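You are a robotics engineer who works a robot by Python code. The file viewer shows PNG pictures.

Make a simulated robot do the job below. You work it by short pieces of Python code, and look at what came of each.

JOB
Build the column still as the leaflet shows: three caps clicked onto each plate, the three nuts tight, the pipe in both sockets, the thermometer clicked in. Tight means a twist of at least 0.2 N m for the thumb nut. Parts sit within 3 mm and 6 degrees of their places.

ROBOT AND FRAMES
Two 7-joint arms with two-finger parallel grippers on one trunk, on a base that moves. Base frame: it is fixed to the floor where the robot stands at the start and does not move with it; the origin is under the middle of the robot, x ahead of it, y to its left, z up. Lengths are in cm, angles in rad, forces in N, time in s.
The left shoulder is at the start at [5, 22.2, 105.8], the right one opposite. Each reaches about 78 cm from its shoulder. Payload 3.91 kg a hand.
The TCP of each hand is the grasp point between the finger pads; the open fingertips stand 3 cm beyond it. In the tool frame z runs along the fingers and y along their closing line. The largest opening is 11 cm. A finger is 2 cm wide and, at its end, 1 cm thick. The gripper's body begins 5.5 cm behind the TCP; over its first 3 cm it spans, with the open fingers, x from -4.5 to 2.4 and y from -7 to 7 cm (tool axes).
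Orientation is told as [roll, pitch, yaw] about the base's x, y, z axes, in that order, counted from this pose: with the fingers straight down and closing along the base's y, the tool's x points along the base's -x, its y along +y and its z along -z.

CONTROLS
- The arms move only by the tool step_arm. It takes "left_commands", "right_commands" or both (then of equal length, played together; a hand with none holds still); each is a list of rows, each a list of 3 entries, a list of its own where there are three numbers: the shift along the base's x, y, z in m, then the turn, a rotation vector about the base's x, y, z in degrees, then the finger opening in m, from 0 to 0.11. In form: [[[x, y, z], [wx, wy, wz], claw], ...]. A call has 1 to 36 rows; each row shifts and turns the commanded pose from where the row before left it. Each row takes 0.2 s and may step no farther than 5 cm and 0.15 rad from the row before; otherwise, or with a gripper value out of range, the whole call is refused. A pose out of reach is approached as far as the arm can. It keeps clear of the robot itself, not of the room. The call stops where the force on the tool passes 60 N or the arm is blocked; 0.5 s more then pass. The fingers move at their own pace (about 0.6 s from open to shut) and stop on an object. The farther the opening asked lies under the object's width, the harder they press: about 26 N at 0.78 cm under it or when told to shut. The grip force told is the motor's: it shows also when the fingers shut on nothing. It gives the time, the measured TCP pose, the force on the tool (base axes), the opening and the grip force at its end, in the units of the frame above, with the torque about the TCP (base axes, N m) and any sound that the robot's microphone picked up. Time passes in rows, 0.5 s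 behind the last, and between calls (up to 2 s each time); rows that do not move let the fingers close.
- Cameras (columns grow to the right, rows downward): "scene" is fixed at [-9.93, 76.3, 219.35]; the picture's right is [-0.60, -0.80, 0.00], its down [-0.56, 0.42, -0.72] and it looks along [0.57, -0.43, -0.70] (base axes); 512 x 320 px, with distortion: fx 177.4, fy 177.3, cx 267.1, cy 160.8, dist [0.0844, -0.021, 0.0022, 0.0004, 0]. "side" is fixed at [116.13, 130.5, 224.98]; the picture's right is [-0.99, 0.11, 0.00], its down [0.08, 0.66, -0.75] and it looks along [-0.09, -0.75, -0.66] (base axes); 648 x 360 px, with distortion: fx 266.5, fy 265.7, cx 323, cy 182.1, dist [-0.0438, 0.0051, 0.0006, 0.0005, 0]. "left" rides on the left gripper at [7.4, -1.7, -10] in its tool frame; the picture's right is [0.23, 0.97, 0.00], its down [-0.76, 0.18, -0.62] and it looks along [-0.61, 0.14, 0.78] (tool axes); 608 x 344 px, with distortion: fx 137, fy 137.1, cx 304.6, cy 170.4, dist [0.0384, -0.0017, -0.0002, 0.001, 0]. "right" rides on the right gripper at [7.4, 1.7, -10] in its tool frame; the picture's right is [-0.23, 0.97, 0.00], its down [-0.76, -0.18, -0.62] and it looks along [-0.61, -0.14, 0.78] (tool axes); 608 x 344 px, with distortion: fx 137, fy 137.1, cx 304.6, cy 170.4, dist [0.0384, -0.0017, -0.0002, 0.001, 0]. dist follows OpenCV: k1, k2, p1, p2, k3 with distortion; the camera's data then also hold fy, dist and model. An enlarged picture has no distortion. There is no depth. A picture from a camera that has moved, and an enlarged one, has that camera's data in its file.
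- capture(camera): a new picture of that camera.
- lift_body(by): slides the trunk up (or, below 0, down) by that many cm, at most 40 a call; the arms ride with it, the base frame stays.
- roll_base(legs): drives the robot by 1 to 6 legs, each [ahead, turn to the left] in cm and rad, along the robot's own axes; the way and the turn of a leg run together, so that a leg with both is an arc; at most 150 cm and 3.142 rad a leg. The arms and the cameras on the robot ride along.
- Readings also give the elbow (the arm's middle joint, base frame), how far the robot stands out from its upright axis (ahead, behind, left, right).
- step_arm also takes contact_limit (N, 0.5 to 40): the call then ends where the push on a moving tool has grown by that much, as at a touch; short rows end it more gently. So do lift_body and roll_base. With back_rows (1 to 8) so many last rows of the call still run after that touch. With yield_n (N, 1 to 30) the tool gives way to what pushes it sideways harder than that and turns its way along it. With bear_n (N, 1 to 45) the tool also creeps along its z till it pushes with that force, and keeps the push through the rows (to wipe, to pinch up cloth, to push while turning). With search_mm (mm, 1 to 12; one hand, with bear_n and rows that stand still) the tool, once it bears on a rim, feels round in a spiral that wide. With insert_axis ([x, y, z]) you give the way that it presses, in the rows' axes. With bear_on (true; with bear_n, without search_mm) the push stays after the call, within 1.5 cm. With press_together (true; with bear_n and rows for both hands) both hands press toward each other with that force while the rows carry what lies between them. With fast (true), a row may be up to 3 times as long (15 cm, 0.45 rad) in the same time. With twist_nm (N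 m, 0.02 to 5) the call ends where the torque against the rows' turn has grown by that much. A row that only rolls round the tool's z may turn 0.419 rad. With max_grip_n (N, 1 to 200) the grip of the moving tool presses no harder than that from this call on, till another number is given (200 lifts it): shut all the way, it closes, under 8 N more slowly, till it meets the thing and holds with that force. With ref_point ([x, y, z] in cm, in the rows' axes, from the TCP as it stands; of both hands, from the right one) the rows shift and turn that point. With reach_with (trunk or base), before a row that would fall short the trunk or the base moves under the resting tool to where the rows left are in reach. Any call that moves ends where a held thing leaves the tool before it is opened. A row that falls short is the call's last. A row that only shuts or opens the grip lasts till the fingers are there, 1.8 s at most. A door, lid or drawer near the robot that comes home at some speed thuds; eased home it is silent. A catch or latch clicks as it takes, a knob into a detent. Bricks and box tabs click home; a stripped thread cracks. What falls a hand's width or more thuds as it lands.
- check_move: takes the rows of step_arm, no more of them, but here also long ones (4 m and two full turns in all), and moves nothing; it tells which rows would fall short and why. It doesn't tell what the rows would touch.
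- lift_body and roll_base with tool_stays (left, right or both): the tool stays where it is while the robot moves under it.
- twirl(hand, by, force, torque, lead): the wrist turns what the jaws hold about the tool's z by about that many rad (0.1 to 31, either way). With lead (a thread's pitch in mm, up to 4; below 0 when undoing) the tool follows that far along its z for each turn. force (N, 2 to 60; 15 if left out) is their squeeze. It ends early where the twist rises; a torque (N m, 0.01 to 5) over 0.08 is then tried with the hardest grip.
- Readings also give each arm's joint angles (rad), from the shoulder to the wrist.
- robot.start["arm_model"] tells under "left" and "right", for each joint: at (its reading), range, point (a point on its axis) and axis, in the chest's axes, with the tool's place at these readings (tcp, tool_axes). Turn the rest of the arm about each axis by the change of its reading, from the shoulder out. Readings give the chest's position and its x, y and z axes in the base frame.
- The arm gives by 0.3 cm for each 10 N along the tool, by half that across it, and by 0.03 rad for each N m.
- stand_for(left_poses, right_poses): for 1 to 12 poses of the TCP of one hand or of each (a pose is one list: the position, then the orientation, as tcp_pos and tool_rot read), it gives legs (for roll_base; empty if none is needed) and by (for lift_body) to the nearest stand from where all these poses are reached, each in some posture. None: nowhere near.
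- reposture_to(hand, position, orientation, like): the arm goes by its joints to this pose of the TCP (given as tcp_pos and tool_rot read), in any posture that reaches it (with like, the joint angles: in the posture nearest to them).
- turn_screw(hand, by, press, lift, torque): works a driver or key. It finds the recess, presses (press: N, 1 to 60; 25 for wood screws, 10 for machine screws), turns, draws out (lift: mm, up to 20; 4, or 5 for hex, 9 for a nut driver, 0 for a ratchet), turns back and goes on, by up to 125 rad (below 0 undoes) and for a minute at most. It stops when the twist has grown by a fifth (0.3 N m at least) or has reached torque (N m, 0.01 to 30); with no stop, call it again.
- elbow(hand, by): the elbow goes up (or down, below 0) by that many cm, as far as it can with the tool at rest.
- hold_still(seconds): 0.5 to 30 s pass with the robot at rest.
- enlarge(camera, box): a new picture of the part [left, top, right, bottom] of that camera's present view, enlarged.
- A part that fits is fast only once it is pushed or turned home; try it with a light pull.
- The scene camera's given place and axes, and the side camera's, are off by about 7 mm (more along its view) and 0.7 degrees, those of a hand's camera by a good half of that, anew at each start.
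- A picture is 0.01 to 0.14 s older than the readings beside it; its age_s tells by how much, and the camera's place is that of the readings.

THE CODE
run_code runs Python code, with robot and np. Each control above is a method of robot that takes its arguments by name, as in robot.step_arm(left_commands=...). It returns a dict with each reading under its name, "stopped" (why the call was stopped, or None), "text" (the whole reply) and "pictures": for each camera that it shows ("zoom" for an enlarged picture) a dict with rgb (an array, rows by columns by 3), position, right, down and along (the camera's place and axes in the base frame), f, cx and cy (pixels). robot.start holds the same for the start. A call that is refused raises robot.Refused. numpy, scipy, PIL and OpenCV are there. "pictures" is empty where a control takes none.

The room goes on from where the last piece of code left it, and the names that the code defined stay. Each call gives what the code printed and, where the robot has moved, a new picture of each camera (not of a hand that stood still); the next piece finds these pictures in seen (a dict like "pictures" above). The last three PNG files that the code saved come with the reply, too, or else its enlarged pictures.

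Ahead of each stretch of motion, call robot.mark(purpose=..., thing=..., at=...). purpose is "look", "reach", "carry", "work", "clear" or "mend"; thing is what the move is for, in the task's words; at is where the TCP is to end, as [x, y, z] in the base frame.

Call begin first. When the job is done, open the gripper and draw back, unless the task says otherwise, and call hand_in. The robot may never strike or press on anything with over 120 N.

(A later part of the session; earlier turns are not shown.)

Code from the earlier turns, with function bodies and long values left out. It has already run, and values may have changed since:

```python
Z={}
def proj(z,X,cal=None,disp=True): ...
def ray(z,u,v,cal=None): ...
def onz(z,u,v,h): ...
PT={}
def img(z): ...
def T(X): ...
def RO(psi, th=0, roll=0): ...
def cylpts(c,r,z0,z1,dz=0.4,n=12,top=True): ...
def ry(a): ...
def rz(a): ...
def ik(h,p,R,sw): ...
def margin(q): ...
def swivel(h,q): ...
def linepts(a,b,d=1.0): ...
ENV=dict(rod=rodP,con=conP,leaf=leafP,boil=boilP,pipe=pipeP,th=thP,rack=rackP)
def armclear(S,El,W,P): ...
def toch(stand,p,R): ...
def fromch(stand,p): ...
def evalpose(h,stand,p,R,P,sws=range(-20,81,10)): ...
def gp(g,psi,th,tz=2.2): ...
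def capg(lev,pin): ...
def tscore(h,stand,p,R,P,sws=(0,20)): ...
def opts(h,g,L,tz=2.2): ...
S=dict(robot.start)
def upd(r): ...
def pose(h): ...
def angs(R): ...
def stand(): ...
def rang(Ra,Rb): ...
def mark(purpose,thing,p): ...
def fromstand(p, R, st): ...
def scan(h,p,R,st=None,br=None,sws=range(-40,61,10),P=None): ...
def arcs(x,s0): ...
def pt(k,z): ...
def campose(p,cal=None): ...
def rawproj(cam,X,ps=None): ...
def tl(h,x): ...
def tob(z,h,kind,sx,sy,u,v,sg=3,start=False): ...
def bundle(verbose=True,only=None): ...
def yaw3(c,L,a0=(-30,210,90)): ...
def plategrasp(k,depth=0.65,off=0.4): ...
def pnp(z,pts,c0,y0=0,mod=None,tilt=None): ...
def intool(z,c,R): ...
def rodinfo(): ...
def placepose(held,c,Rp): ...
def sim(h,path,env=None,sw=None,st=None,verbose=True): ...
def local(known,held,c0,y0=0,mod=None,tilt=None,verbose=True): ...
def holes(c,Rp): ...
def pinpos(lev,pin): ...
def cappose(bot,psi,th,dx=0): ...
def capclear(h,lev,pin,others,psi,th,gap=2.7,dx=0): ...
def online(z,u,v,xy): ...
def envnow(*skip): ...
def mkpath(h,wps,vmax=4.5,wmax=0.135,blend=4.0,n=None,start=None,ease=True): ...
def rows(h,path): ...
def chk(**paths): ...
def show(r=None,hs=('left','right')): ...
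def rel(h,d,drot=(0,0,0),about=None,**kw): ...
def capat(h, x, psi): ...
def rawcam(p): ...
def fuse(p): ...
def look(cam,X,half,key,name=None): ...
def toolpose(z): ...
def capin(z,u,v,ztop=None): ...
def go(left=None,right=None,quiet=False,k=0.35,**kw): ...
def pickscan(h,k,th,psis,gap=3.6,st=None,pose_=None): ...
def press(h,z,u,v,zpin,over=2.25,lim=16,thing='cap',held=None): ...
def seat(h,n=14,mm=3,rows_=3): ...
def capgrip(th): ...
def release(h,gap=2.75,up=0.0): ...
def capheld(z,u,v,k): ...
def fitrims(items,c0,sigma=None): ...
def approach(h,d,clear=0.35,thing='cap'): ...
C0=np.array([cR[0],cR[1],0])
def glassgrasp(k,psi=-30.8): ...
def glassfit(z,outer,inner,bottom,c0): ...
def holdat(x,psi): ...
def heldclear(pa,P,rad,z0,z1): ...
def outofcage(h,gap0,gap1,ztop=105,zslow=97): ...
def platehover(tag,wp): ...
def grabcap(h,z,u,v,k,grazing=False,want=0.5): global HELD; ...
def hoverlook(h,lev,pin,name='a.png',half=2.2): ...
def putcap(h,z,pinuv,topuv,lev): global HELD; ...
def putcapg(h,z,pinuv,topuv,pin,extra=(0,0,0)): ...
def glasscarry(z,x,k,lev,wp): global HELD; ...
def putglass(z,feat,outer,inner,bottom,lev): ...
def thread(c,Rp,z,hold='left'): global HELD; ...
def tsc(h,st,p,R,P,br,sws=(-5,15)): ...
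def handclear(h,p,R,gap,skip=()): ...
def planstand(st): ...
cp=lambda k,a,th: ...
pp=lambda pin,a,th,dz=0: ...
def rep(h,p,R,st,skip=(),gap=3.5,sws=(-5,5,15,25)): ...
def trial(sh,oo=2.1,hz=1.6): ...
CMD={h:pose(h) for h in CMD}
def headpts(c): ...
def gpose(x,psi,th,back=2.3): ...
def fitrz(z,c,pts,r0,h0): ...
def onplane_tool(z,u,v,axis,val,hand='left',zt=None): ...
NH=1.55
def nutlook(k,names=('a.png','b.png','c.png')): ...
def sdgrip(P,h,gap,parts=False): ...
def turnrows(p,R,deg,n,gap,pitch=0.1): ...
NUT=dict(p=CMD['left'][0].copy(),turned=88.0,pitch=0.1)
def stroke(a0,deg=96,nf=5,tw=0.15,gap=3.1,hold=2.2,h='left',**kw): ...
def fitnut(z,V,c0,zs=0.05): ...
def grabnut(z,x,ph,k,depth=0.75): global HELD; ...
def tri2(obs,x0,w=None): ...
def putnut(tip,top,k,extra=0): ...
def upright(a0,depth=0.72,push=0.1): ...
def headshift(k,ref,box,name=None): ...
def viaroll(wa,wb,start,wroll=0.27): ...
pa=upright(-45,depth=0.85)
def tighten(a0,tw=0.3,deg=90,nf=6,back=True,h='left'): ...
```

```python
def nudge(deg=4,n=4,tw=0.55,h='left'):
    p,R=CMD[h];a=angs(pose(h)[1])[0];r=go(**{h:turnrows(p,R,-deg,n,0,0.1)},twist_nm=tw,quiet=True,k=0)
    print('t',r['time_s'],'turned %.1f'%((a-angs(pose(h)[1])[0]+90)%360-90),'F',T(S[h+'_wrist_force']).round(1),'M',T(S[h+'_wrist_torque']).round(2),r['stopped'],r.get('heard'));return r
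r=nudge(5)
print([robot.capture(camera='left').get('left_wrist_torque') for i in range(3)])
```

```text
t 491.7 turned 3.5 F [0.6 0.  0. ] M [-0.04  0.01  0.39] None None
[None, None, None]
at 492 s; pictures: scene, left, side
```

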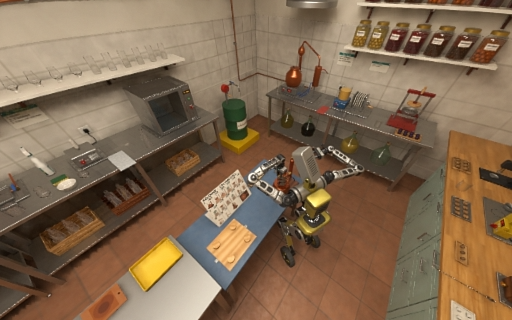

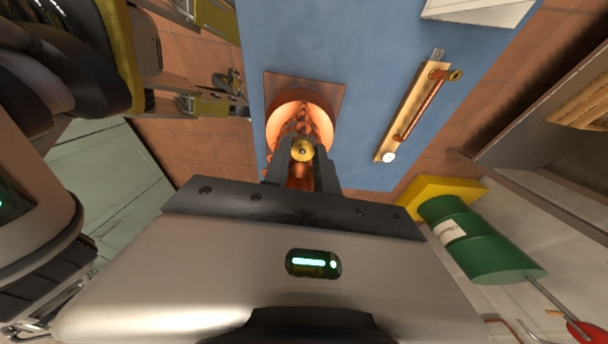

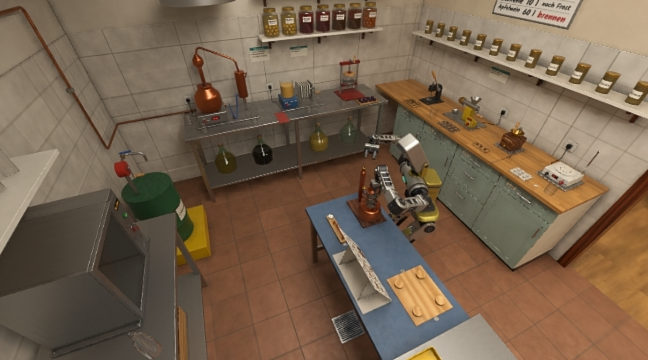

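```python
ENV['nutB']=cylpts(PT['rB'],1.35,98.5,100.05)
def hop(p,a0,via,gap=3.3):
    pc,Rc=CMD['left'];rl=[(pc,Rc,gap)];R1=RO(a0)
    def outw(q): v=q[:2]-C0[:2];return np.r_[v/np.linalg.norm(v),0]
    pa=mkpath('left',[(pc+outw(pc)*.15+[0,0,2.2],Rc,gap,1.5)]+via+[(p+outw(p)*.15+[0,0,2.4],R1,gap,3),(p,R1,gap,1.2)],blend=1.2,start=rl[-1])
    e=envnow();sim('left',pa,e);print(len(pa),{k:round(float(min(sdgrip((P-q)@Q,'left',g).min() for q,Q,g in pa[1:])),2) for k,P in e.items() if k in('headon','con','nutA','nutB','nutC')})
    return rl,pa
NUT.update(p=np.array([58.37,-22.17,102.45]),turned=1364.)
rl,pa=hop(NUT['p'],-105.7,[(np.array([57,-15.3,105.2]),RO(-100),3.3,3.2)])
if chk(left=rl+pa):
    mark('reach','thumb nut',NUT['p']);go(left=rl,quiet=True,k=0);r=go(left=pa,k=0.3)
    nutlook('rC',('a.png',None,None))
```

```text
left rows 11 unreachable 0; joint margin 0.29 [ 2.04  0.29 -1.36  1.92  2.12 -1.72  0.27] sw 11; arm clear 8.6 headon ; hand clear 0.2 nutC
11 {'con': 6.84, 'headon': 0.26, 'nutC': 0.24, 'nutA': 6.29, 'nutB': 0.83}
every row is in reach
off [ 0.03 -0.05 -0.01] [ 0.  -0.1  0.5] t 495.0 stopped: None {'stops so far': 2} trunk 105.3
  left [ 58.4  -22.22 102.44] [-105.2   -0.1    0.1] gap 3.28 grip 0.0 F [-0.1  0.9 -0.5] M [-0.03 -0.02  0.04] sw 18 q [ 2.09  0.25 -1.5   1.9   2.11 -1.59  0.2 ]
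L495 tip [426. 262.] nut top [431. 263.] bottom [433. 173.]
R495 tip [475. 343.] nut top [473. 332.] bottom [527. 448.]
S495 tip [514. 329.] nut top [512. 327.] bottom [506. 364.]
model bottom [ 58.49 -22.2   98.64] tip [ 58.44 -22.24 100.08]
at 495 s; pictures: scene, left, side, a.png
```

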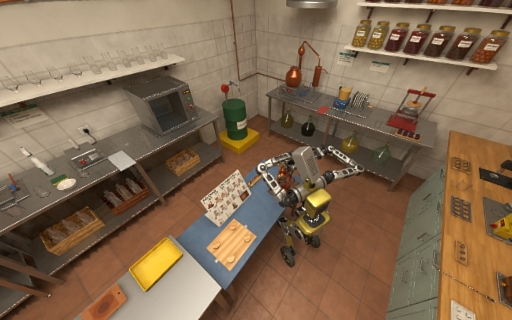

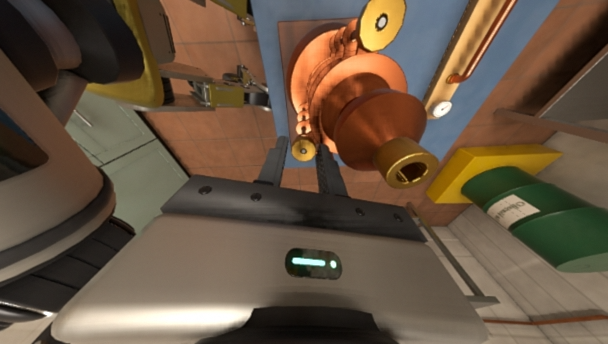

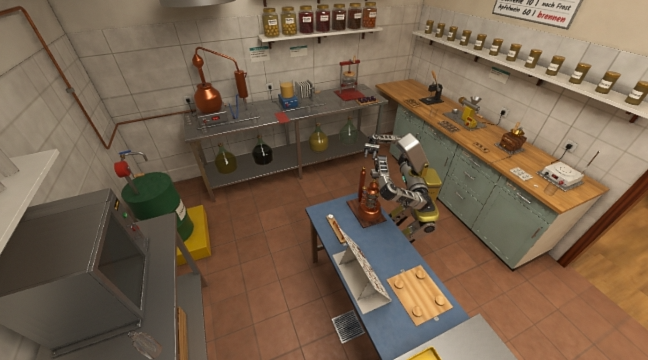

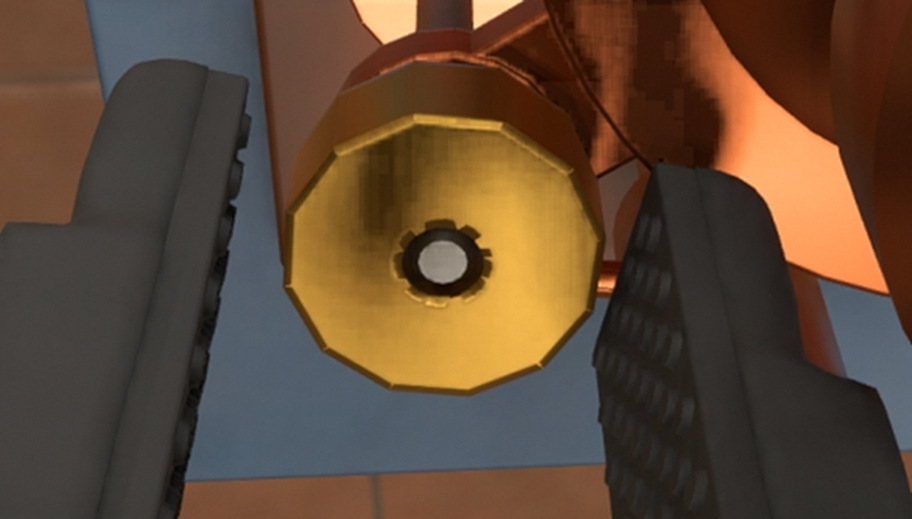

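```python
NUT['p']=np.array([58.44,-22.2,102.45]);mark('work','thumb nut',NUT['p'])
for i in range(5):
    r=tighten(-105.7,back=i>0)
    if r['stopped'] or T(S['left_wrist_torque'])[2]>0.28: break
nutlook('rC',('a.png',None,'c.png'))
```

```text
t 496.8 did 90 total 1454 [ 58.41 -22.17 102.4 ] gap 2.44 F [-0.7 -0.7 -0.9] M [0.05 0.1  0.06] free 0.04 None None
t 500.5 did 90 total 1543 [ 58.42 -22.17 102.4 ] gap 2.41 F [-0.8  0.4  1.2] M [-0.   -0.01  0.16] free -0.01 None None
t 504.3 did 43 total 1587 [ 58.46 -22.15 102.42] gap 2.44 F [-0.6  0.2 -0.4] M [ 0.02 -0.01 -0.04] free -0.04 stopped in row 5 (left hand): the torque grew by the amount asked; the commanded pose is now the measured one None
L504 tip [424. 264.] nut top [430. 238.] bottom [433. 113.]
R504 tip [476. 343.] nut top [483. 334.] bottom [536. 450.]
S504 tip [514. 329.] nut top [507. 329.] bottom [502. 365.]
model bottom [ 58.6  -22.15  98.53] tip [ 58.44 -22.24 100.08]
at 504 s; pictures: scene, left, side, a.png, c.png
```

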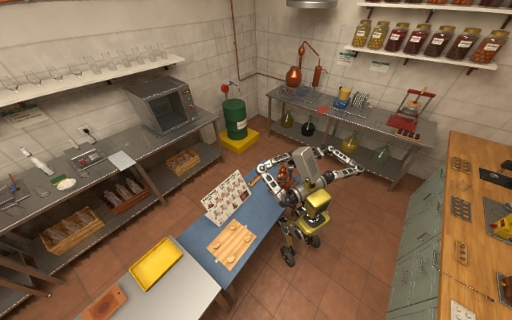

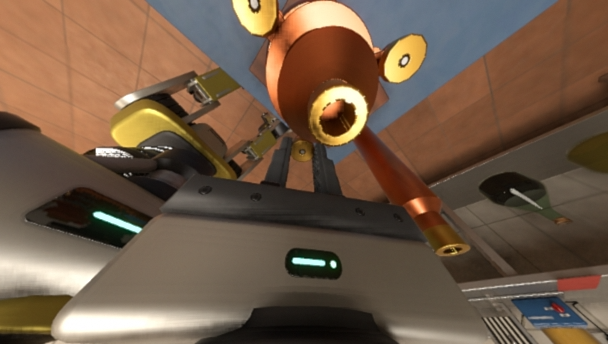

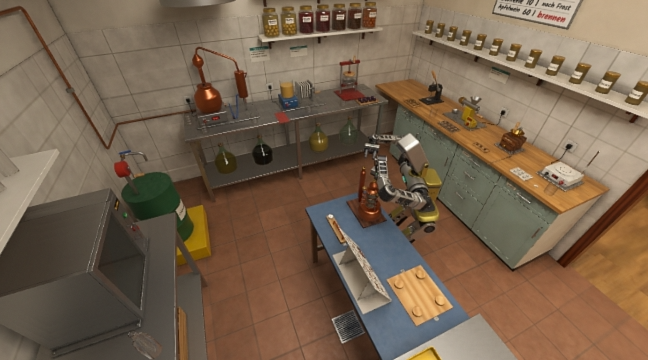

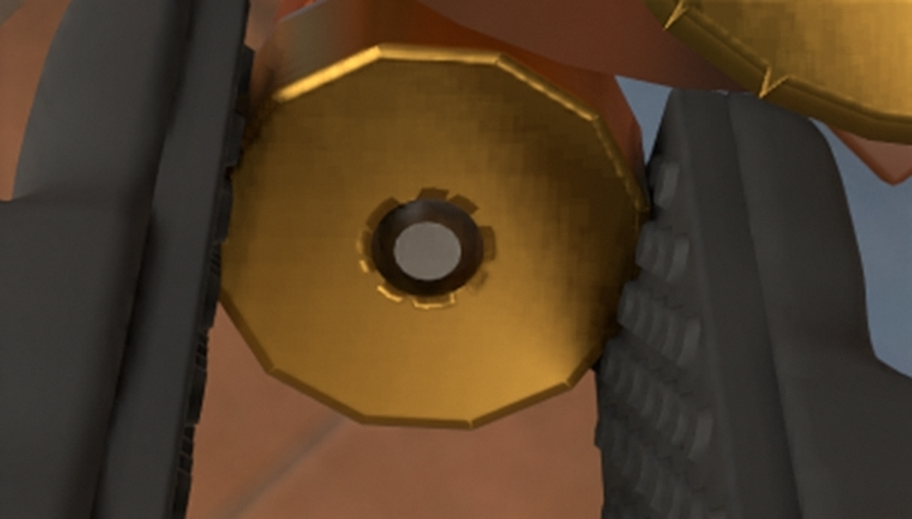

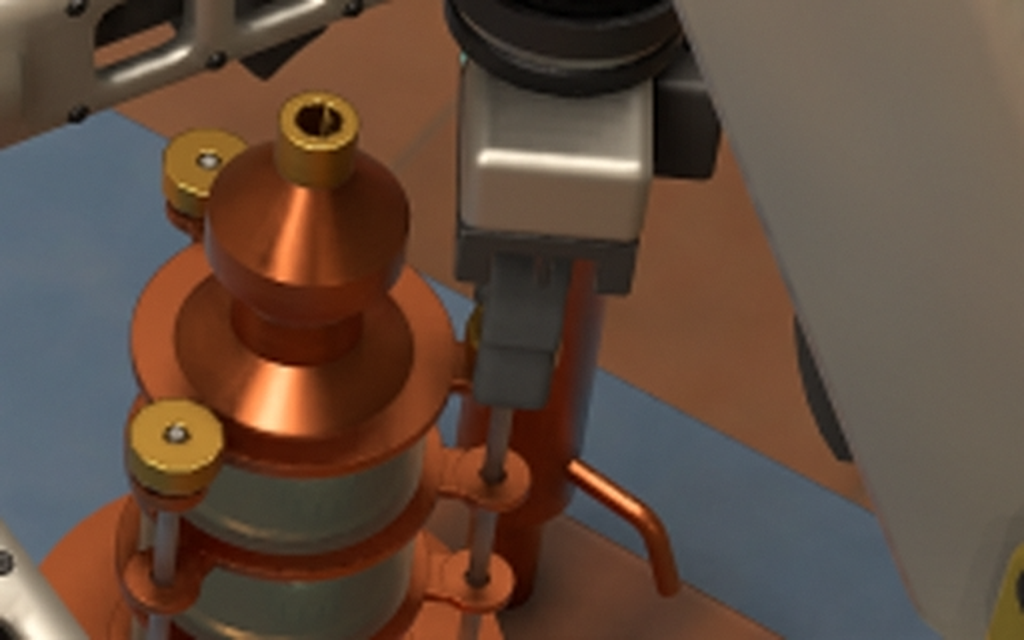

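```python
r=nudge(5)
if T(S['left_wrist_torque'])[2]>0.28:
    NUT.update(p=np.array([68.78,-22.31,102.42]),turned=1468.)
    pc,Rc=CMD['left'];a=angs(Rc)[0];print(a)
    rl,pa=hop(NUT['p'],-166,[(np.array([60.5,-26,105.3]),RO(-160),3.3,3),(np.array([66.5,-26.2,105.3]),RO(-166),3.3,3)])
    ok=chk(left=rl+pa)
```

```text
t 505.8 turned 4.2 F [-0.5 -0.2 -1. ] M [-0.   -0.04  0.39] None None
-153.84080002937716
left rows 11 unreachable 0; joint margin 0.28 [ 2.05  0.18 -1.51  1.53  2.04 -1.73 -1.12] sw 13; arm clear 9.2 headon ; hand clear 0.2 nutC
11 {'con': 2.82, 'headon': 0.58, 'nutC': 0.96, 'nutA': 0.32, 'nutB': 6.16}
every row is in reach
at 506 s; pictures: scene, left, side
```

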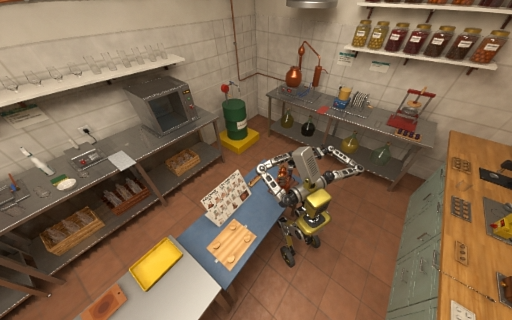

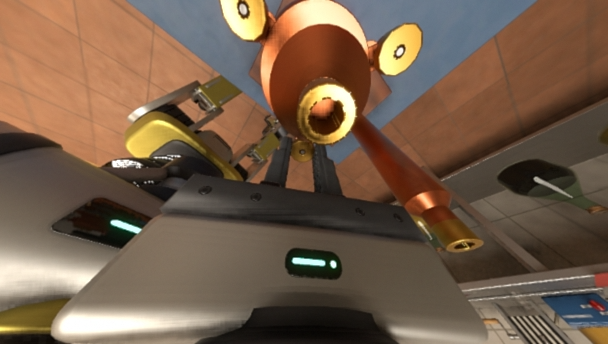

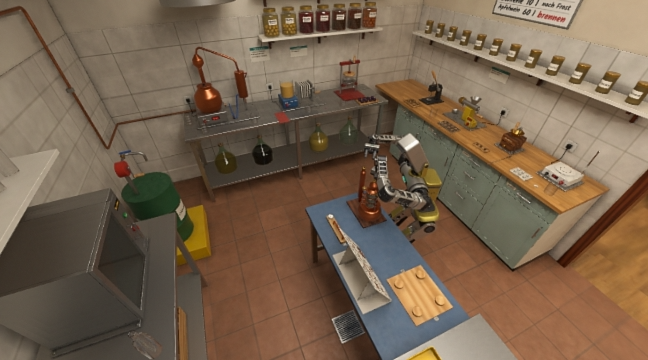

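```python
rl,pa=hop(NUT['p'],-166,[(np.array([60.3,-26.8,105.3]),RO(-160),3.3,2.6),(np.array([66.8,-26.9,105.3]),RO(-166),3.3,2.6)])
if chk(left=rl+pa):
    mark('reach','thumb nut',NUT['p']);go(left=rl,quiet=True,k=0);r=go(left=pa,k=0.3)
    nutlook('rA',('a.png',None,None))
```

```text
left rows 12 unreachable 0; joint margin 0.28 [ 2.04  0.16 -1.51  1.49  2.03 -1.73 -1.15] sw 13; arm clear 9.2 headon ; hand clear 0.2 nutC
12 {'con': 2.05, 'headon': 0.58, 'nutC': 0.97, 'nutA': 0.32, 'nutB': 6.16}
every row is in reach
off [ 0.14 -0.12  0.04] [0.  0.1 0.3] t 509.1 stopped: None {'stops so far': 2} trunk 105.6
  left [ 68.92 -22.43 102.46] [-165.7    0.1   -0.1] gap 3.25 grip 0.0 F [-0.7 -0.4 -0.2] M [-0.01  0.   -0.01] sw 6 q [ 1.92  0.33 -1.47  1.66  1.93 -1.74 -1.14]
L509 tip [425. 274.] nut top [449. 264.] bottom [451. 163.]
R509 tip [463. 344.] nut top [478. 341.] bottom [507. 463.]
S509 tip [510. 322.] nut top [508. 318.] bottom [505. 355.]
model bottom [ 68.99 -22.43  98.56] tip [ 68.84 -22.31 100.12]
at 509 s; pictures: scene, left, side, a.png
```

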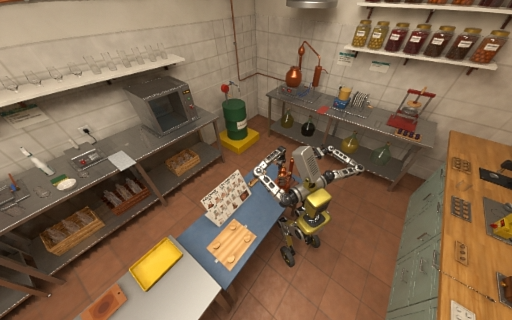

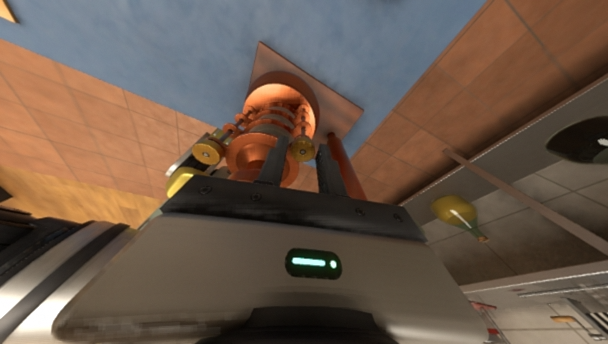

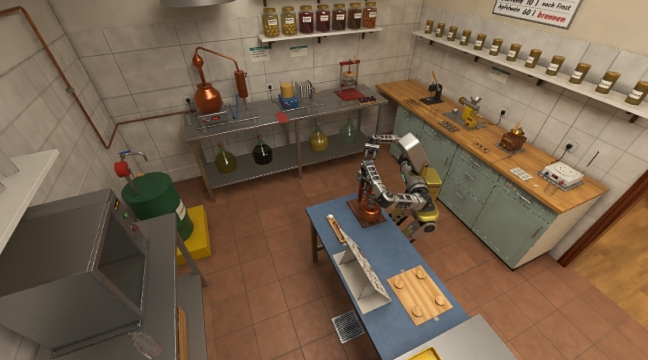

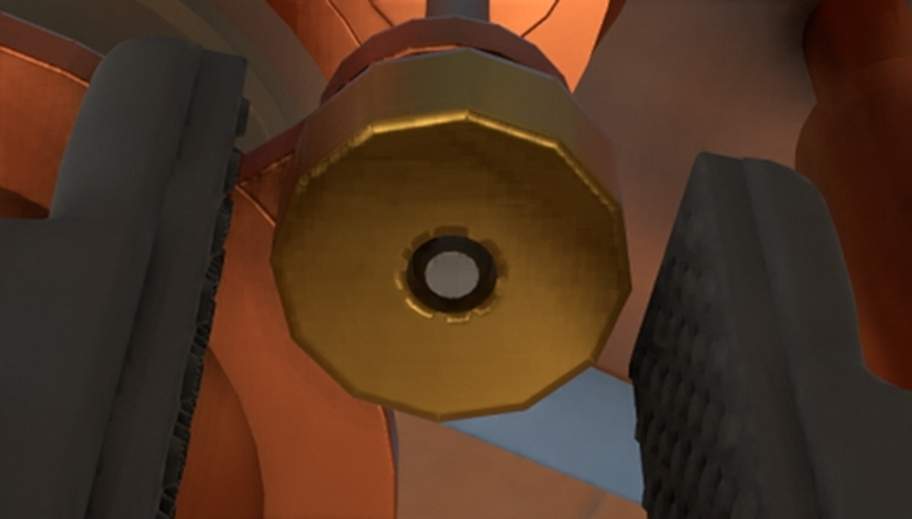

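```python
NUT['p']=np.r_[CMD['left'][0][:2],102.42];mark('work','thumb nut',NUT['p'])
for i in range(4):
    r=tighten(-166,back=i>0)
    if r['stopped'] or T(S['left_wrist_torque'])[2]>0.28: break
if r['stopped']: r=nudge(5)
nutlook('rA',('a.png',None,'c.png'));look('right',C0+[0,0,102],7,'Rt2');Z['Rt2']['up']=2;img('Rt2').save('b.png')
```

```text
t 510.9 did 90 total 1558 [ 68.92 -22.49 102.45] gap 2.39 F [ 1.3 -1.3 -0.7] M [ 0.   -0.02  0.13] free -0.01 None None
t 515.6 did 90 total 1648 [ 68.75 -22.23 102.32] gap 2.4 F [1.7 1.5 2.4] M [-0.02  0.06  0.19] free -0.01 None None
t 518.9 did 28 total 1676 [ 68.87 -22.43 102.43] gap 2.46 F [-0.5 -0.3 -0.2] M [ 0.01 -0.02 -0.01] free 0.01 stopped in row 4 (left hand): the torque grew by the amount asked; the commanded pose is now the measured one None
t 520.8 turned 4.3 F [ 0.3  0.1 -0.9] M [ 0.03 -0.03  0.39] None None
L520 tip [425. 280.] nut top [431. 263.] bottom [433. 173.]
R520 tip [463. 343.] nut top [474. 346.] bottom [503. 467.]
S520 tip [510. 322.] nut top [508. 321.] bottom [505. 358.]
model bottom [ 68.95 -22.37  98.5 ] tip [ 68.84 -22.31 100.12]
at 521 s; pictures: scene, left, side, a.png, c.png, b.png
```

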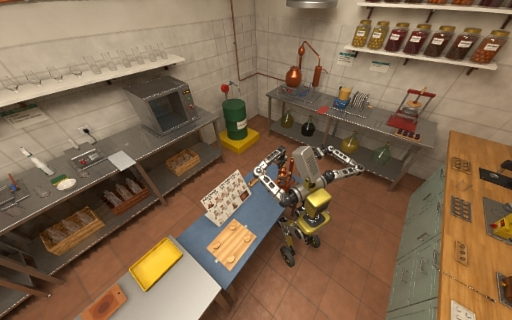

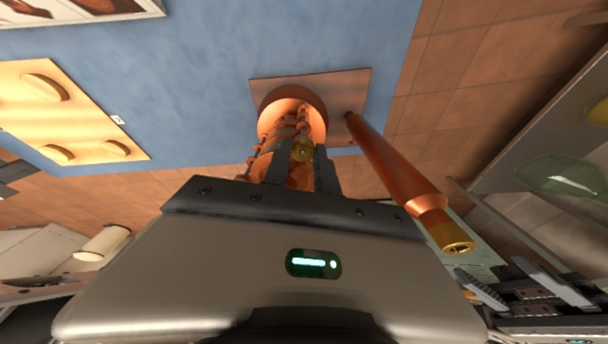

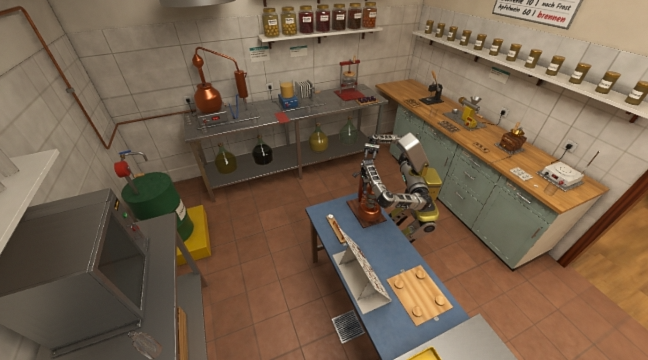

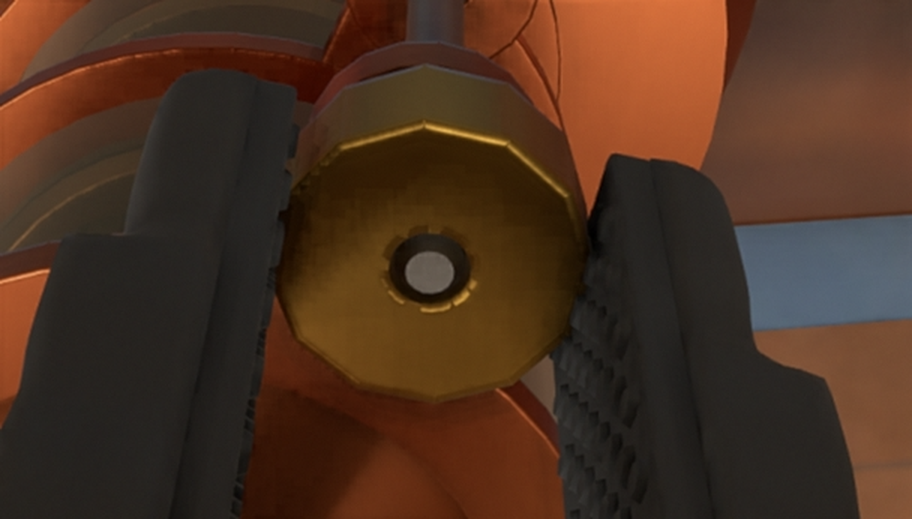

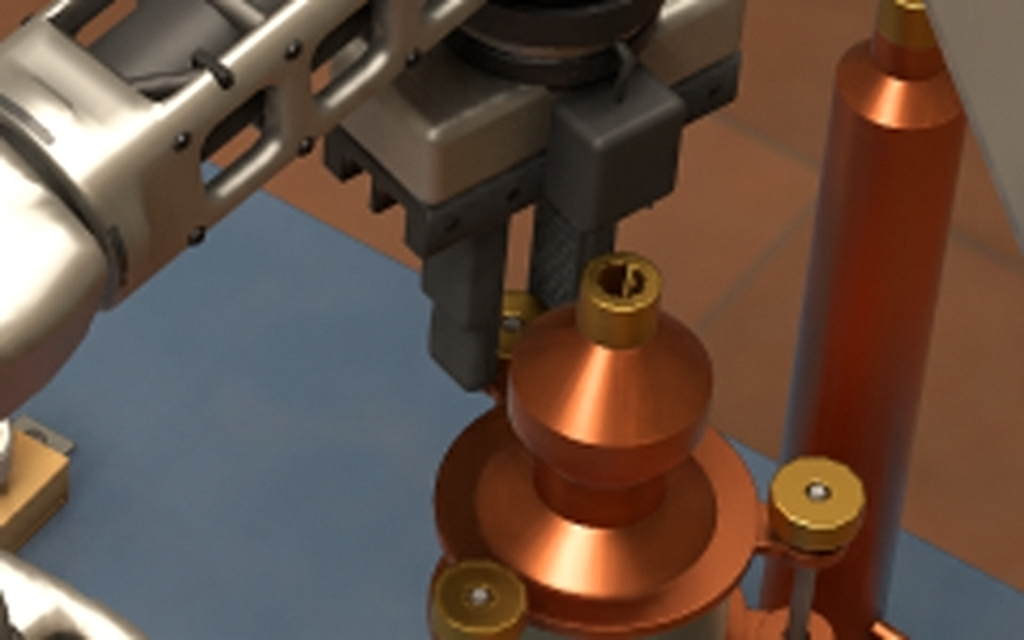

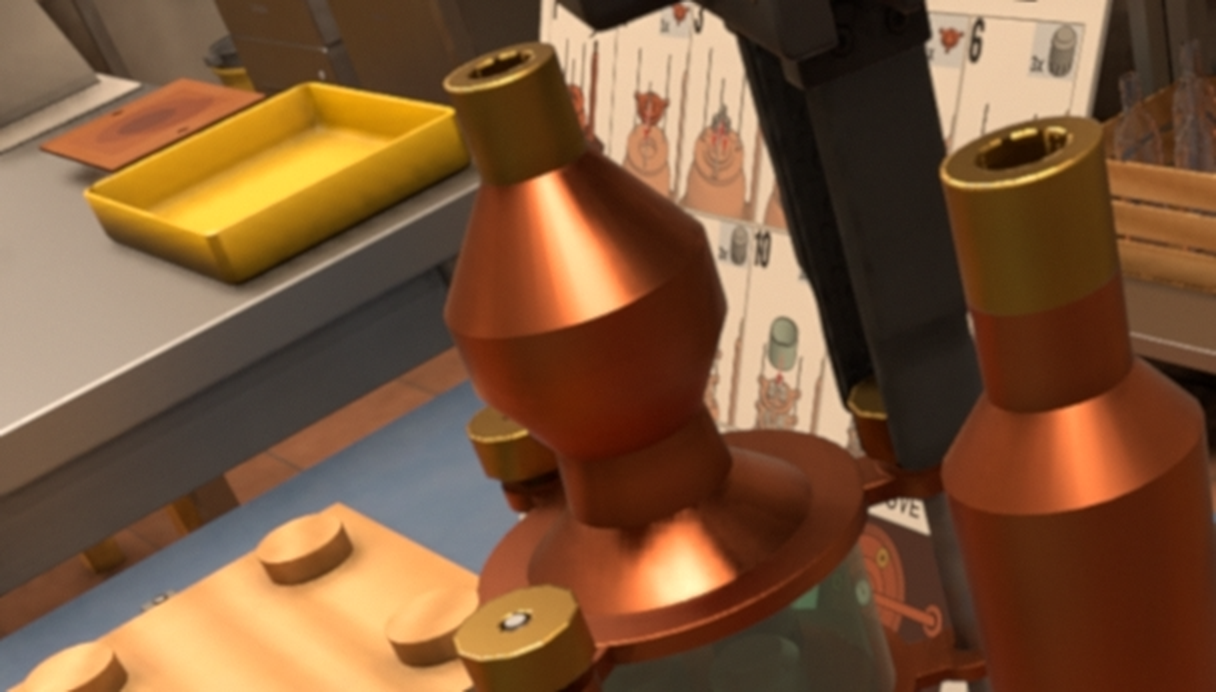

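```python
look('left',np.array([63.4,-34.25,107.6]),1.8,'Lco','a.png');print(proj('Lco',np.array([63.4,-34.25,107.8])))
look('scene',np.array([92.1,-14,77]),9,'Spp','b.png');look('side',np.array([92.1,-14,77]),10,'Dpp','c.png')
for z in('Spp','Dpp'): print(z,proj(z,np.array([[92.1,-4.9,80],[92.1,-19.9,74.3],[92.1,-4.9,74.3],[92.1,-26.2,76.3]])).round().tolist())
```

```text
[424.58  198.281]
Spp [[321.0, 437.0], [627.0, 267.0], [331.0, 551.0], [743.0, 116.0]]
Dpp [[616.0, 418.0], [415.0, 192.0], [607.0, 530.0], [341.0, 22.0]]
at 521 s; pictures: a.png, b.png, c.png
```

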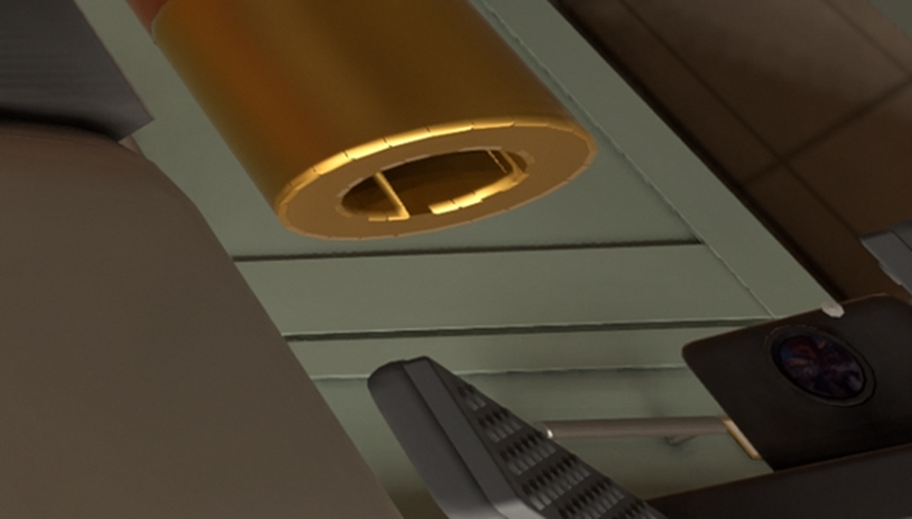

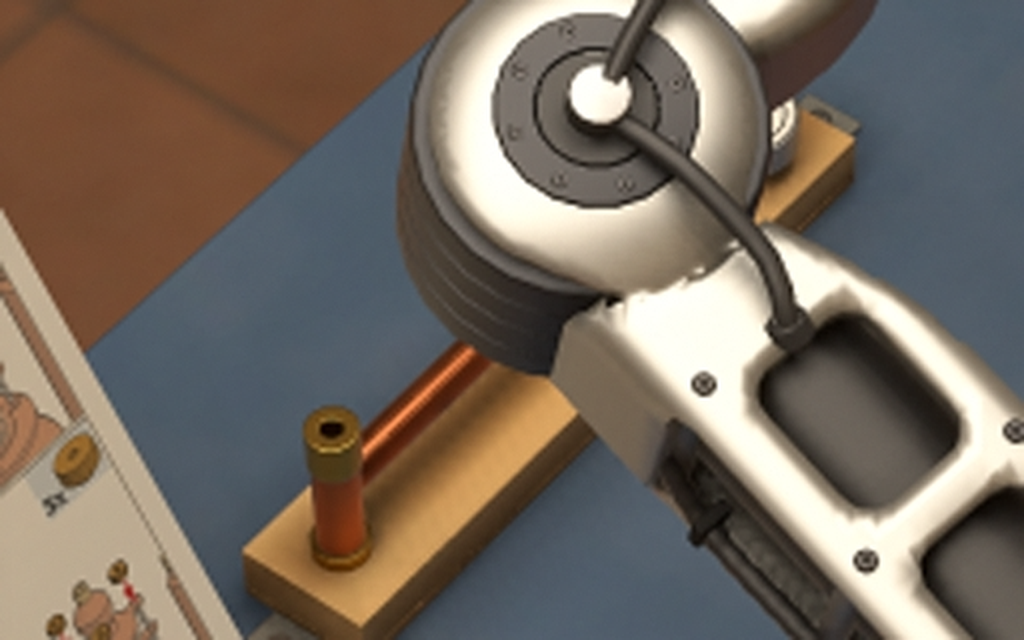

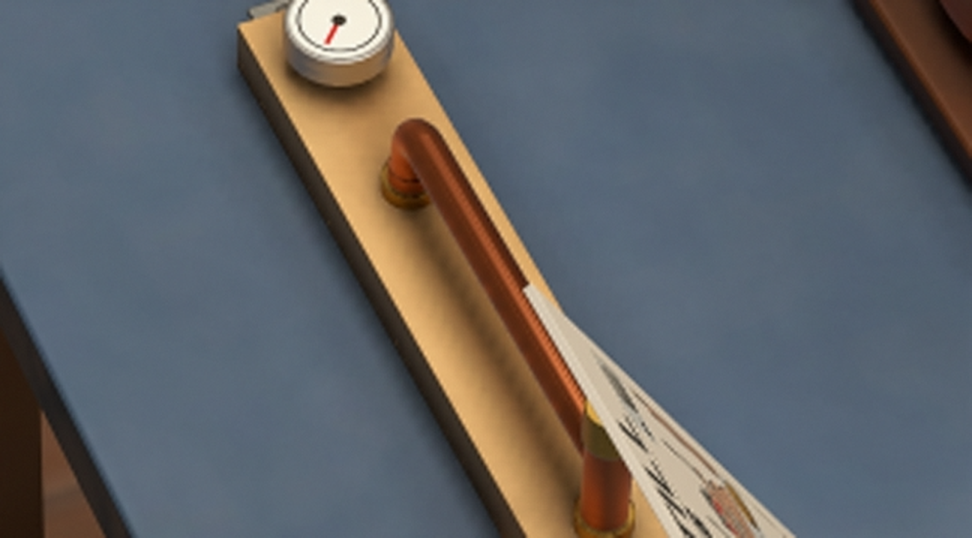

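```python
SC,r1=tri2({'Lco':(437,183),'Rt2':(1024,151)},[63.4,-34.25,107.8]);SH,r2=tri2({'Rt2':(500,67),'S520':(622,279),'Lhs2':(440,275)},[63.8,-19.26,107.7]);print('cond',SC.round(2),round(r1,1),'head',SH.round(2),round(r2,1),np.linalg.norm(SC-SH))
PP,r3=tri2({'Spp':(332,429),'Lpp1':(445,376),'Lpp3':(336,219)},[92.1,-4.9,80]);print('post top',PP.round(2),round(r3,1))
def onu(z,u,v,uu): o,d=ray(z,u,v);return o+d*(uu-o[0])/d[0]
print('tube side',[onu('Dpp',u,v,PP[0]).round(2) for u,v in((432,152),(472,230),(512,310),(560,405))])
print('tube scene',[onu('Spp',u,v,PP[0]).round(2) for u,v in((375,450),(470,372))])
print('tube left',[onu('Lpp2',u,v,PP[0]).round(2) for u,v in((420,314),(900,300))],[onu('Lpp1',u,v,PP[0]).round(2) for u,v in((10,280),(250,264))])
print('collars',online('Spp',341,547,PP).round(2),online('Dpp',406,185,PP-[0,15,0]).round(2))
print('brass r',fitrz('Lpp3',PP,[(203,250),(484,172),(300,293),(390,122)],1.0,PP[2]),'bore',fitrz('Lpp3',PP,[(275,240),(394,200),(350,185),(320,256)],.4,PP[2]))
TT,r4=tri2({'Dpp':(339,21),'Lth2':(519,291),'L424':(690,339)},[92.1,-26.2,76.3]);print('thermometer hub',TT.round(2),round(r4,1))
print('dial',fitrz('Lth2',TT,[(392,280),(746,250),(600,211),(520,322)],1.7,76.3),'lower rim',fitrz('Lth2',TT,[(640,100),(500,133),(715,115)],1.7,75.2))
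```

```text
cond [ 63.51 -34.32 107.74] 4.0 head [ 63.8  -19.21 107.66] 2.1 15.112823749088877
post top [92.09 -5.35 80.  ] 0.5
tube side [array([ 92.09, -18.73,  77.61]), array([ 92.09, -15.5 ,  77.21]), array([ 92.09, -12.34,  76.73]), array([92.09, -8.62, 76.21])]
tube scene [array([92.09, -7.23, 77.11]), array([ 92.09, -11.88,  76.52])]
tube left [array([ 92.09, -18.53,  77.37]), array([ 92.09, -12.17,  77.37])] [array([92.09, -9.42, 77.48]), array([92.09, -6.35, 77.18])]
collars [92.1  -5.34 74.07] [ 92.2  -20.4   74.15]
brass r (array([ 0.89, 80.  ]), np.float64(4.9)) bore (array([ 0.38, 80.03]), np.float64(5.3))
thermometer hub [ 92.29 -26.42  76.36] 3.2
dial (array([ 1.88, 76.29]), np.float64(1.7)) lower rim (array([ 1.91, 75.16]), np.float64(1.3))
at 521 s; pictures: none, as the robot has not moved
```

```python
PB=np.array([92.2,-20.38,77.35]);PM=np.r_[(PP[:2]+PB[:2])/2,77.35]
e=envnow();Pa=np.vstack([v for k,v in e.items()]);st0=stand();SM=(SC+SH)/2
for dz in(0,6,12):
    st=st0[:3]+(st0[3]+dz,);print('trunk +',dz)
    print(' pick',end=' ');scan('left',PM+[0,0,2.1],RO(-90),st,sws=(5,20,35),P=Pa)
    for hz in(5.4,9.5): print(' pipe',hz,end=' ');scan('left',SM+[0,0,hz],RO(-90),st,sws=(20,35,50,65),P=Pa)
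    for a,th in((-35,14),(-35,20)):
        print(' th pick',a,th,end=' ');scan('left',*gpose(TT-[0,0,.9],a,th,3),st,sws=(5,20,35),P=Pa)
        print(' th hover',end=' ');scan('left',*gpose(SH+[0,0,6+5],a,th,3),st,sws=(20,35,50,65),P=Pa)
```

```text
trunk + 0
 pick d=53 5:0.60(j6)/10 20:0.60(j3)/11 35:0.33(j3)/11
 pipe 5.4 d=48 20:0.20(j6)/17 35:0.32(j6)/18 50:0.29(j5)/19 65:0.08(j5)/20
 pipe 9.5 d=50 20:0.10(j6)/19 35:0.21(j6)/20 50:0.26(j5)/22 65:0.07(j5)/22
 th pick -35 14 d=55 5:0.57(j2)/9 20:0.55(j2)/9 35:0.36(j3)/9
 th hover d=45 20:0.14(j6)/22 35:0.28(j6)/23 50:0.16(j1)/23 65:-0.00(j1)/23
 th pick -35 20 d=53 5:0.66(j2)/10 20:0.60(j3)/10 35:0.35(j3)/9
 th hover d=43 20:0.18(j6)/22 35:0.34(j6)/23 50:0.14(j1)/23 65:-0.04(j1)/23
trunk + 6
 pick d=54 5:0.70(j6)/11 20:0.61(j3)/11 35:0.33(j3)/11
 pipe 5.4 d=45 20:0.33(j6)/18 35:0.48(j6)/20 50:0.34(j5)/20 65:0.12(j5)/21
 pipe 9.5 d=47 20:0.24(j6)/21 35:0.37(j6)/23 50:0.30(j5)/24 65:0.09(j5)/24
 th pick -35 14 d=56 5:0.51(j2)/8 20:0.49(j2)/8 35:0.34(j3)/9
 th hover d=40 20:0.27(j6)/25 35:0.40(j1)/25 50:0.20(j1)/25 65:0.01(j1)/25
 th pick -35 20 d=54 5:0.61(j2)/9 20:0.57(j2)/9 35:0.33(j3)/9
 th hover d=38 20:0.30(j6)/25 35:0.39(j1)/25 50:0.17(j1)/25 65:-0.02(j1)/25
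trunk + 12
 pick d=56 5:0.72(j4)/11 20:0.61(j3)/11 35:0.34(j3)/12
 pipe 5.4 d=43 20:0.45(j6)/20 35:0.53(j2)/21 50:0.41(j5)/21 65:0.17(j5)/21
 pipe 9.5 d=44 20:0.37(j6)/23 35:0.52(j6)/24 50:0.36(j5)/25 65:0.14(j5)/25
 th pick -35 14 d=58 5:0.38(j2)/6 20:0.36(j2)/6 35:0.31(j3)/7
 th hover d=36 20:0.39(j6)/28 35:0.47(j1)/28 50:0.24(j1)/28 65:0.05(j1)/28
 th pick -35 20 d=56 5:0.51(j2)/8 20:0.49(j2)/8 35:0.31(j3)/8
 th hover d=34 20:0.42(j6)/28 35:0.46(j1)/28 50:0.22(j1)/28 65:0.02(j1)/28
at 521 s; pictures: none, as the robot has not moved
```

```python
rl=release('left',3.3)[:1];p0,R=CMD['left'];o=rz(np.radians(-25))@[1,0,0];Rp_=RO(-89.6);p=PM+[0,0,2.1]
pa=mkpath('left',[(p0+o*.2+[0,0,2.2],R,3.3,1.5),(p0+o*4+[0,0,3.5],RO(-180),3.3),(np.array([86,-16,98.]),RO(-110),3.2),(p+[0,0,7],Rp_,3.2),(p+[0,0,3],Rp_,3.2,2.6),(p,Rp_,3.2,1.6)],blend=3,start=rl[-1])
e=envnow();b=sim('left',pa,e);print(len(pa),{k:round(float(min(sdgrip((P-q)@Q,'left',g).min() for q,Q,g in pa[2:])),1) for k,P in e.items()})
if chk(left=rl+pa):
    mark('clear','thumb nut',p0+[0,0,3]);go(left=rl,quiet=True,k=0)
    mark('reach','pipe',p);r=go(left=pa);n=str(int(S['time_s']))
    look('left',[PP,PB-[0,0,3]],2,'L'+n);Z['L'+n]['up']=2;img('L'+n).save('a.png');print(n,proj('L'+n,np.array([PP,PM,PB])).round())
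    look('side',PM,9,'D'+n,'b.png');look('right',SM,8,'R'+n,'c.png')
```

```text
left rows 22 unreachable 0; joint margin 0.20 [ 1.96  0.27 -1.48  1.43  1.93 -1.81 -1.54] sw 6; arm clear 9.5 headon ; hand clear 0.2 nutA
22 {'rod': 2.1, 'con': 6.5, 'leaf': 6.4, 'boil': 15.0, 'pipe': 1.5, 'th': 10.9, 'rack': 2.4, 'board': 57.6, 'col': 8.1, 'headon': 3.0, 'nutC': 9.1, 'nutA': 1.8, 'nutB': 7.8}
every row is in reach
off [-0.02 -0.1  -0.19] [0.2 0.  0. ] t 526.2 stopped: None {'stops so far': 2} trunk 106.1
  left [ 92.13 -12.97  79.26] [-89.6  -0.2   0. ] gap 3.29 grip 0.1 F [-0.1 -0.2  0.2] M [ 0.02  0.01 -0.03] sw 11 q [ 1.52  0.44 -1.79  1.01  1.66 -1.35 -0.63]
526 [[625. 201.]
 [522. 530.]
 [480. 701.]]
at 526 s; pictures: scene, left, side, a.png, b.png, c.png
```

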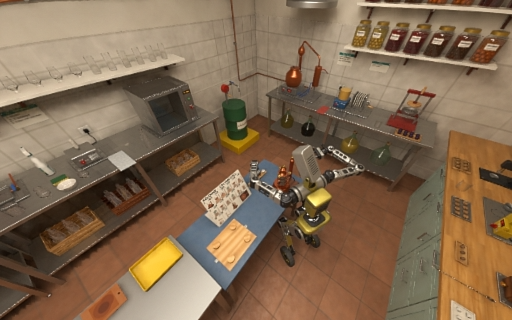

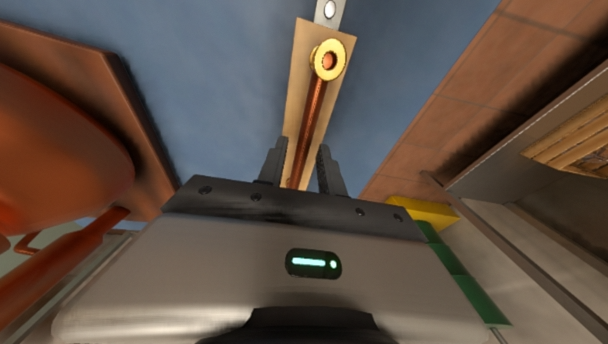

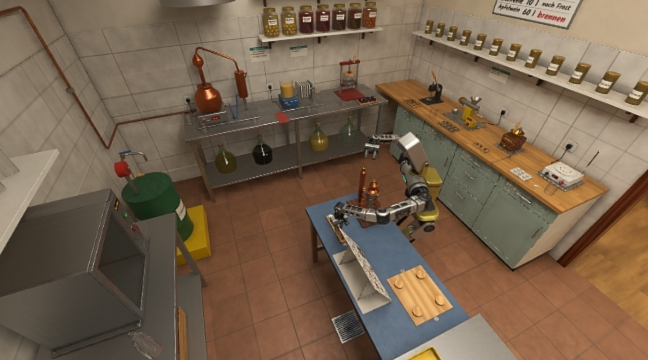

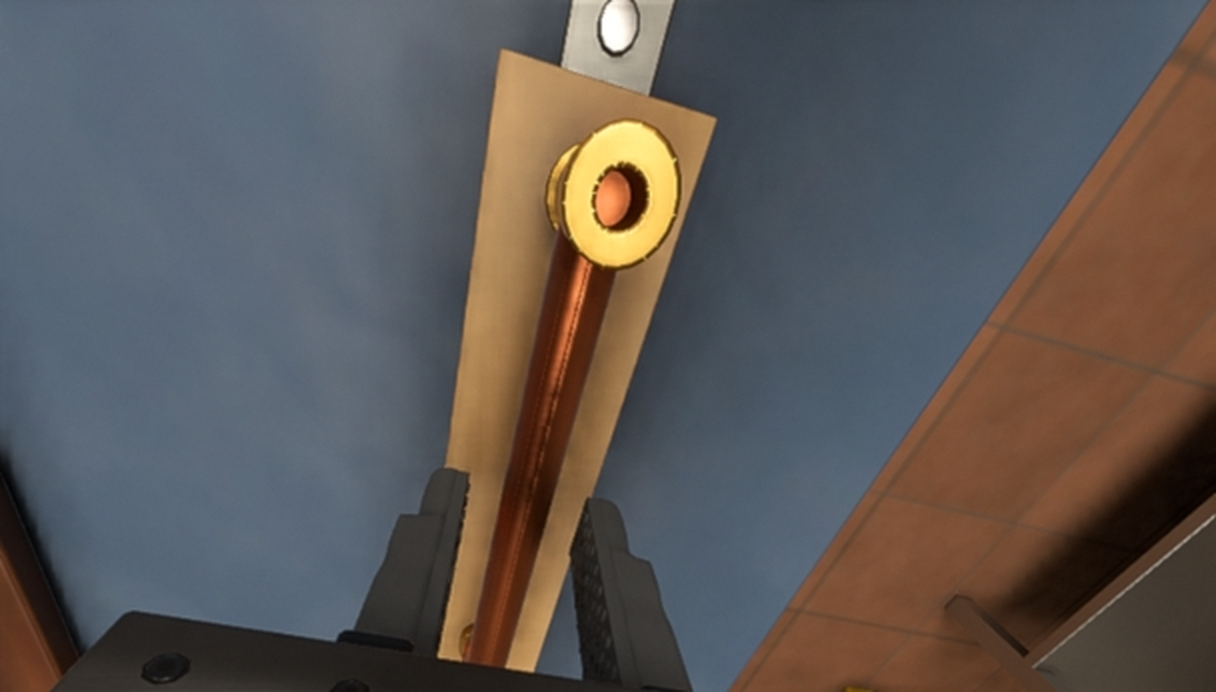

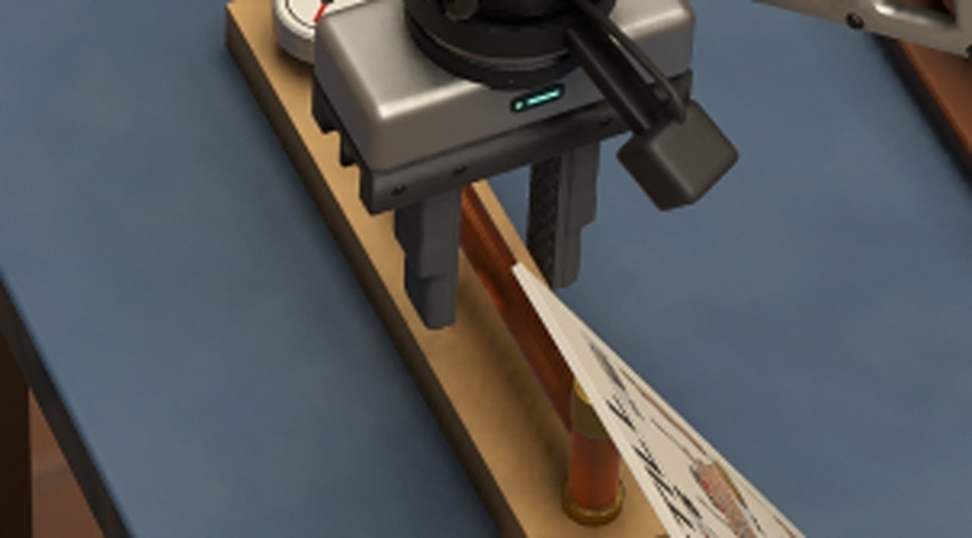

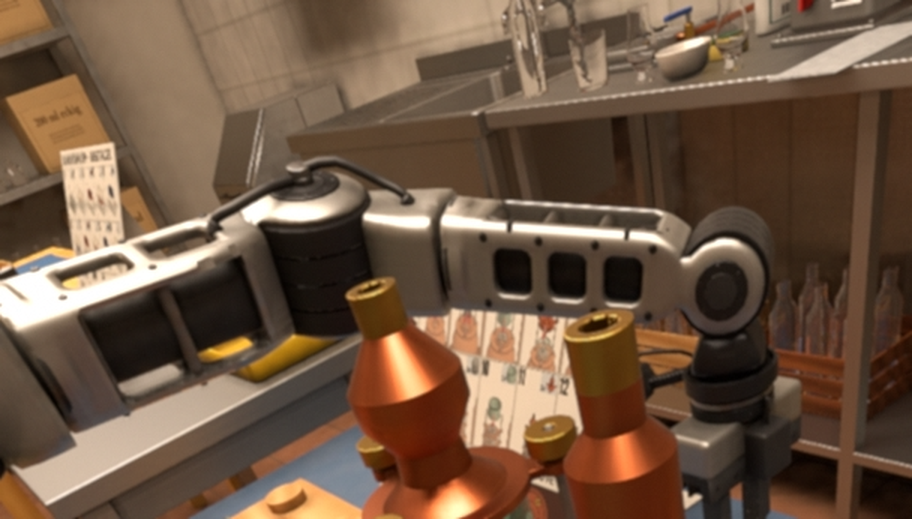

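```python
z='L526';t,Rt=toolpose(z);a=onz(z,621,197,80.0);tb=[onz(z,u,v,77.35) for u,v in((574,300),(528,500),(491,650))];print(((a-t)@Rt).round(2),[((x-t)@Rt).round(2) for x in tb])
p0,Rc=CMD['left'];y=((tb[1]-t)@Rt)[1];d=Rt[:,1]*y
r=go(left=[(p0+d,Rc,2.2),(p0+d,Rc,0.0)])
e_=(a-t)@Rt;e_[1]-=y;HELD=(e_,Rt.T@rz(np.radians(0.4)));print('post top in tool',e_.round(2))
p0,Rc=CMD['left'];mark('carry','pipe',SM+[0,0,5.3])
r=go(left=[(p0+[0,0,s],Rc,0) for s in(.25,.7,1.3,2.1,3.0,4.0)],contact_limit=15)
n=str(int(S['time_s']));look('scene',PM+[0,0,2],9,'S'+n,'a.png');look('side',PM+[0,0,2],9,'D'+n,'b.png');look('right',PM+[0,0,2],8,'R'+n,'c.png')
```

```text
[ 7.62 -0.11 -0.71] [array([ 5.82, -0.14,  1.93]), array([ 1.03, -0.07,  1.92]), array([-4.74, -0.06,  1.91])]
off [-0.06 -0.03 -0.07] [0.1 0.  0. ] t 527.2 stopped: None {'stops so far': 2} trunk 106.1
  left [ 92.02 -12.93  79.31] [-89.6  -0.2   0. ] gap 1.3 grip 25.8 F [ 0.3 -0.1  0.5] M [-0.01 -0.02 -0.03] sw 11 q [ 1.53  0.44 -1.79  1.02  1.66 -1.35 -0.63]
post top in tool [ 7.62 -0.04 -0.71]
off [-0.05  0.18  0.11] [0.1 0.  0. ] t 529.4 stopped: None {'stops so far': 2} trunk 106.1
  left [ 92.   -12.73  83.47] [-89.6  -0.2   0. ] gap 1.3 grip 25.9 F [-0.   0.9 -1. ] M [0.01 0.02 0.01] sw 11 q [ 1.61  0.46 -1.79  1.06  1.7  -1.42 -0.61]
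at 529 s; pictures: scene, left, side, a.png, b.png, c.png
```

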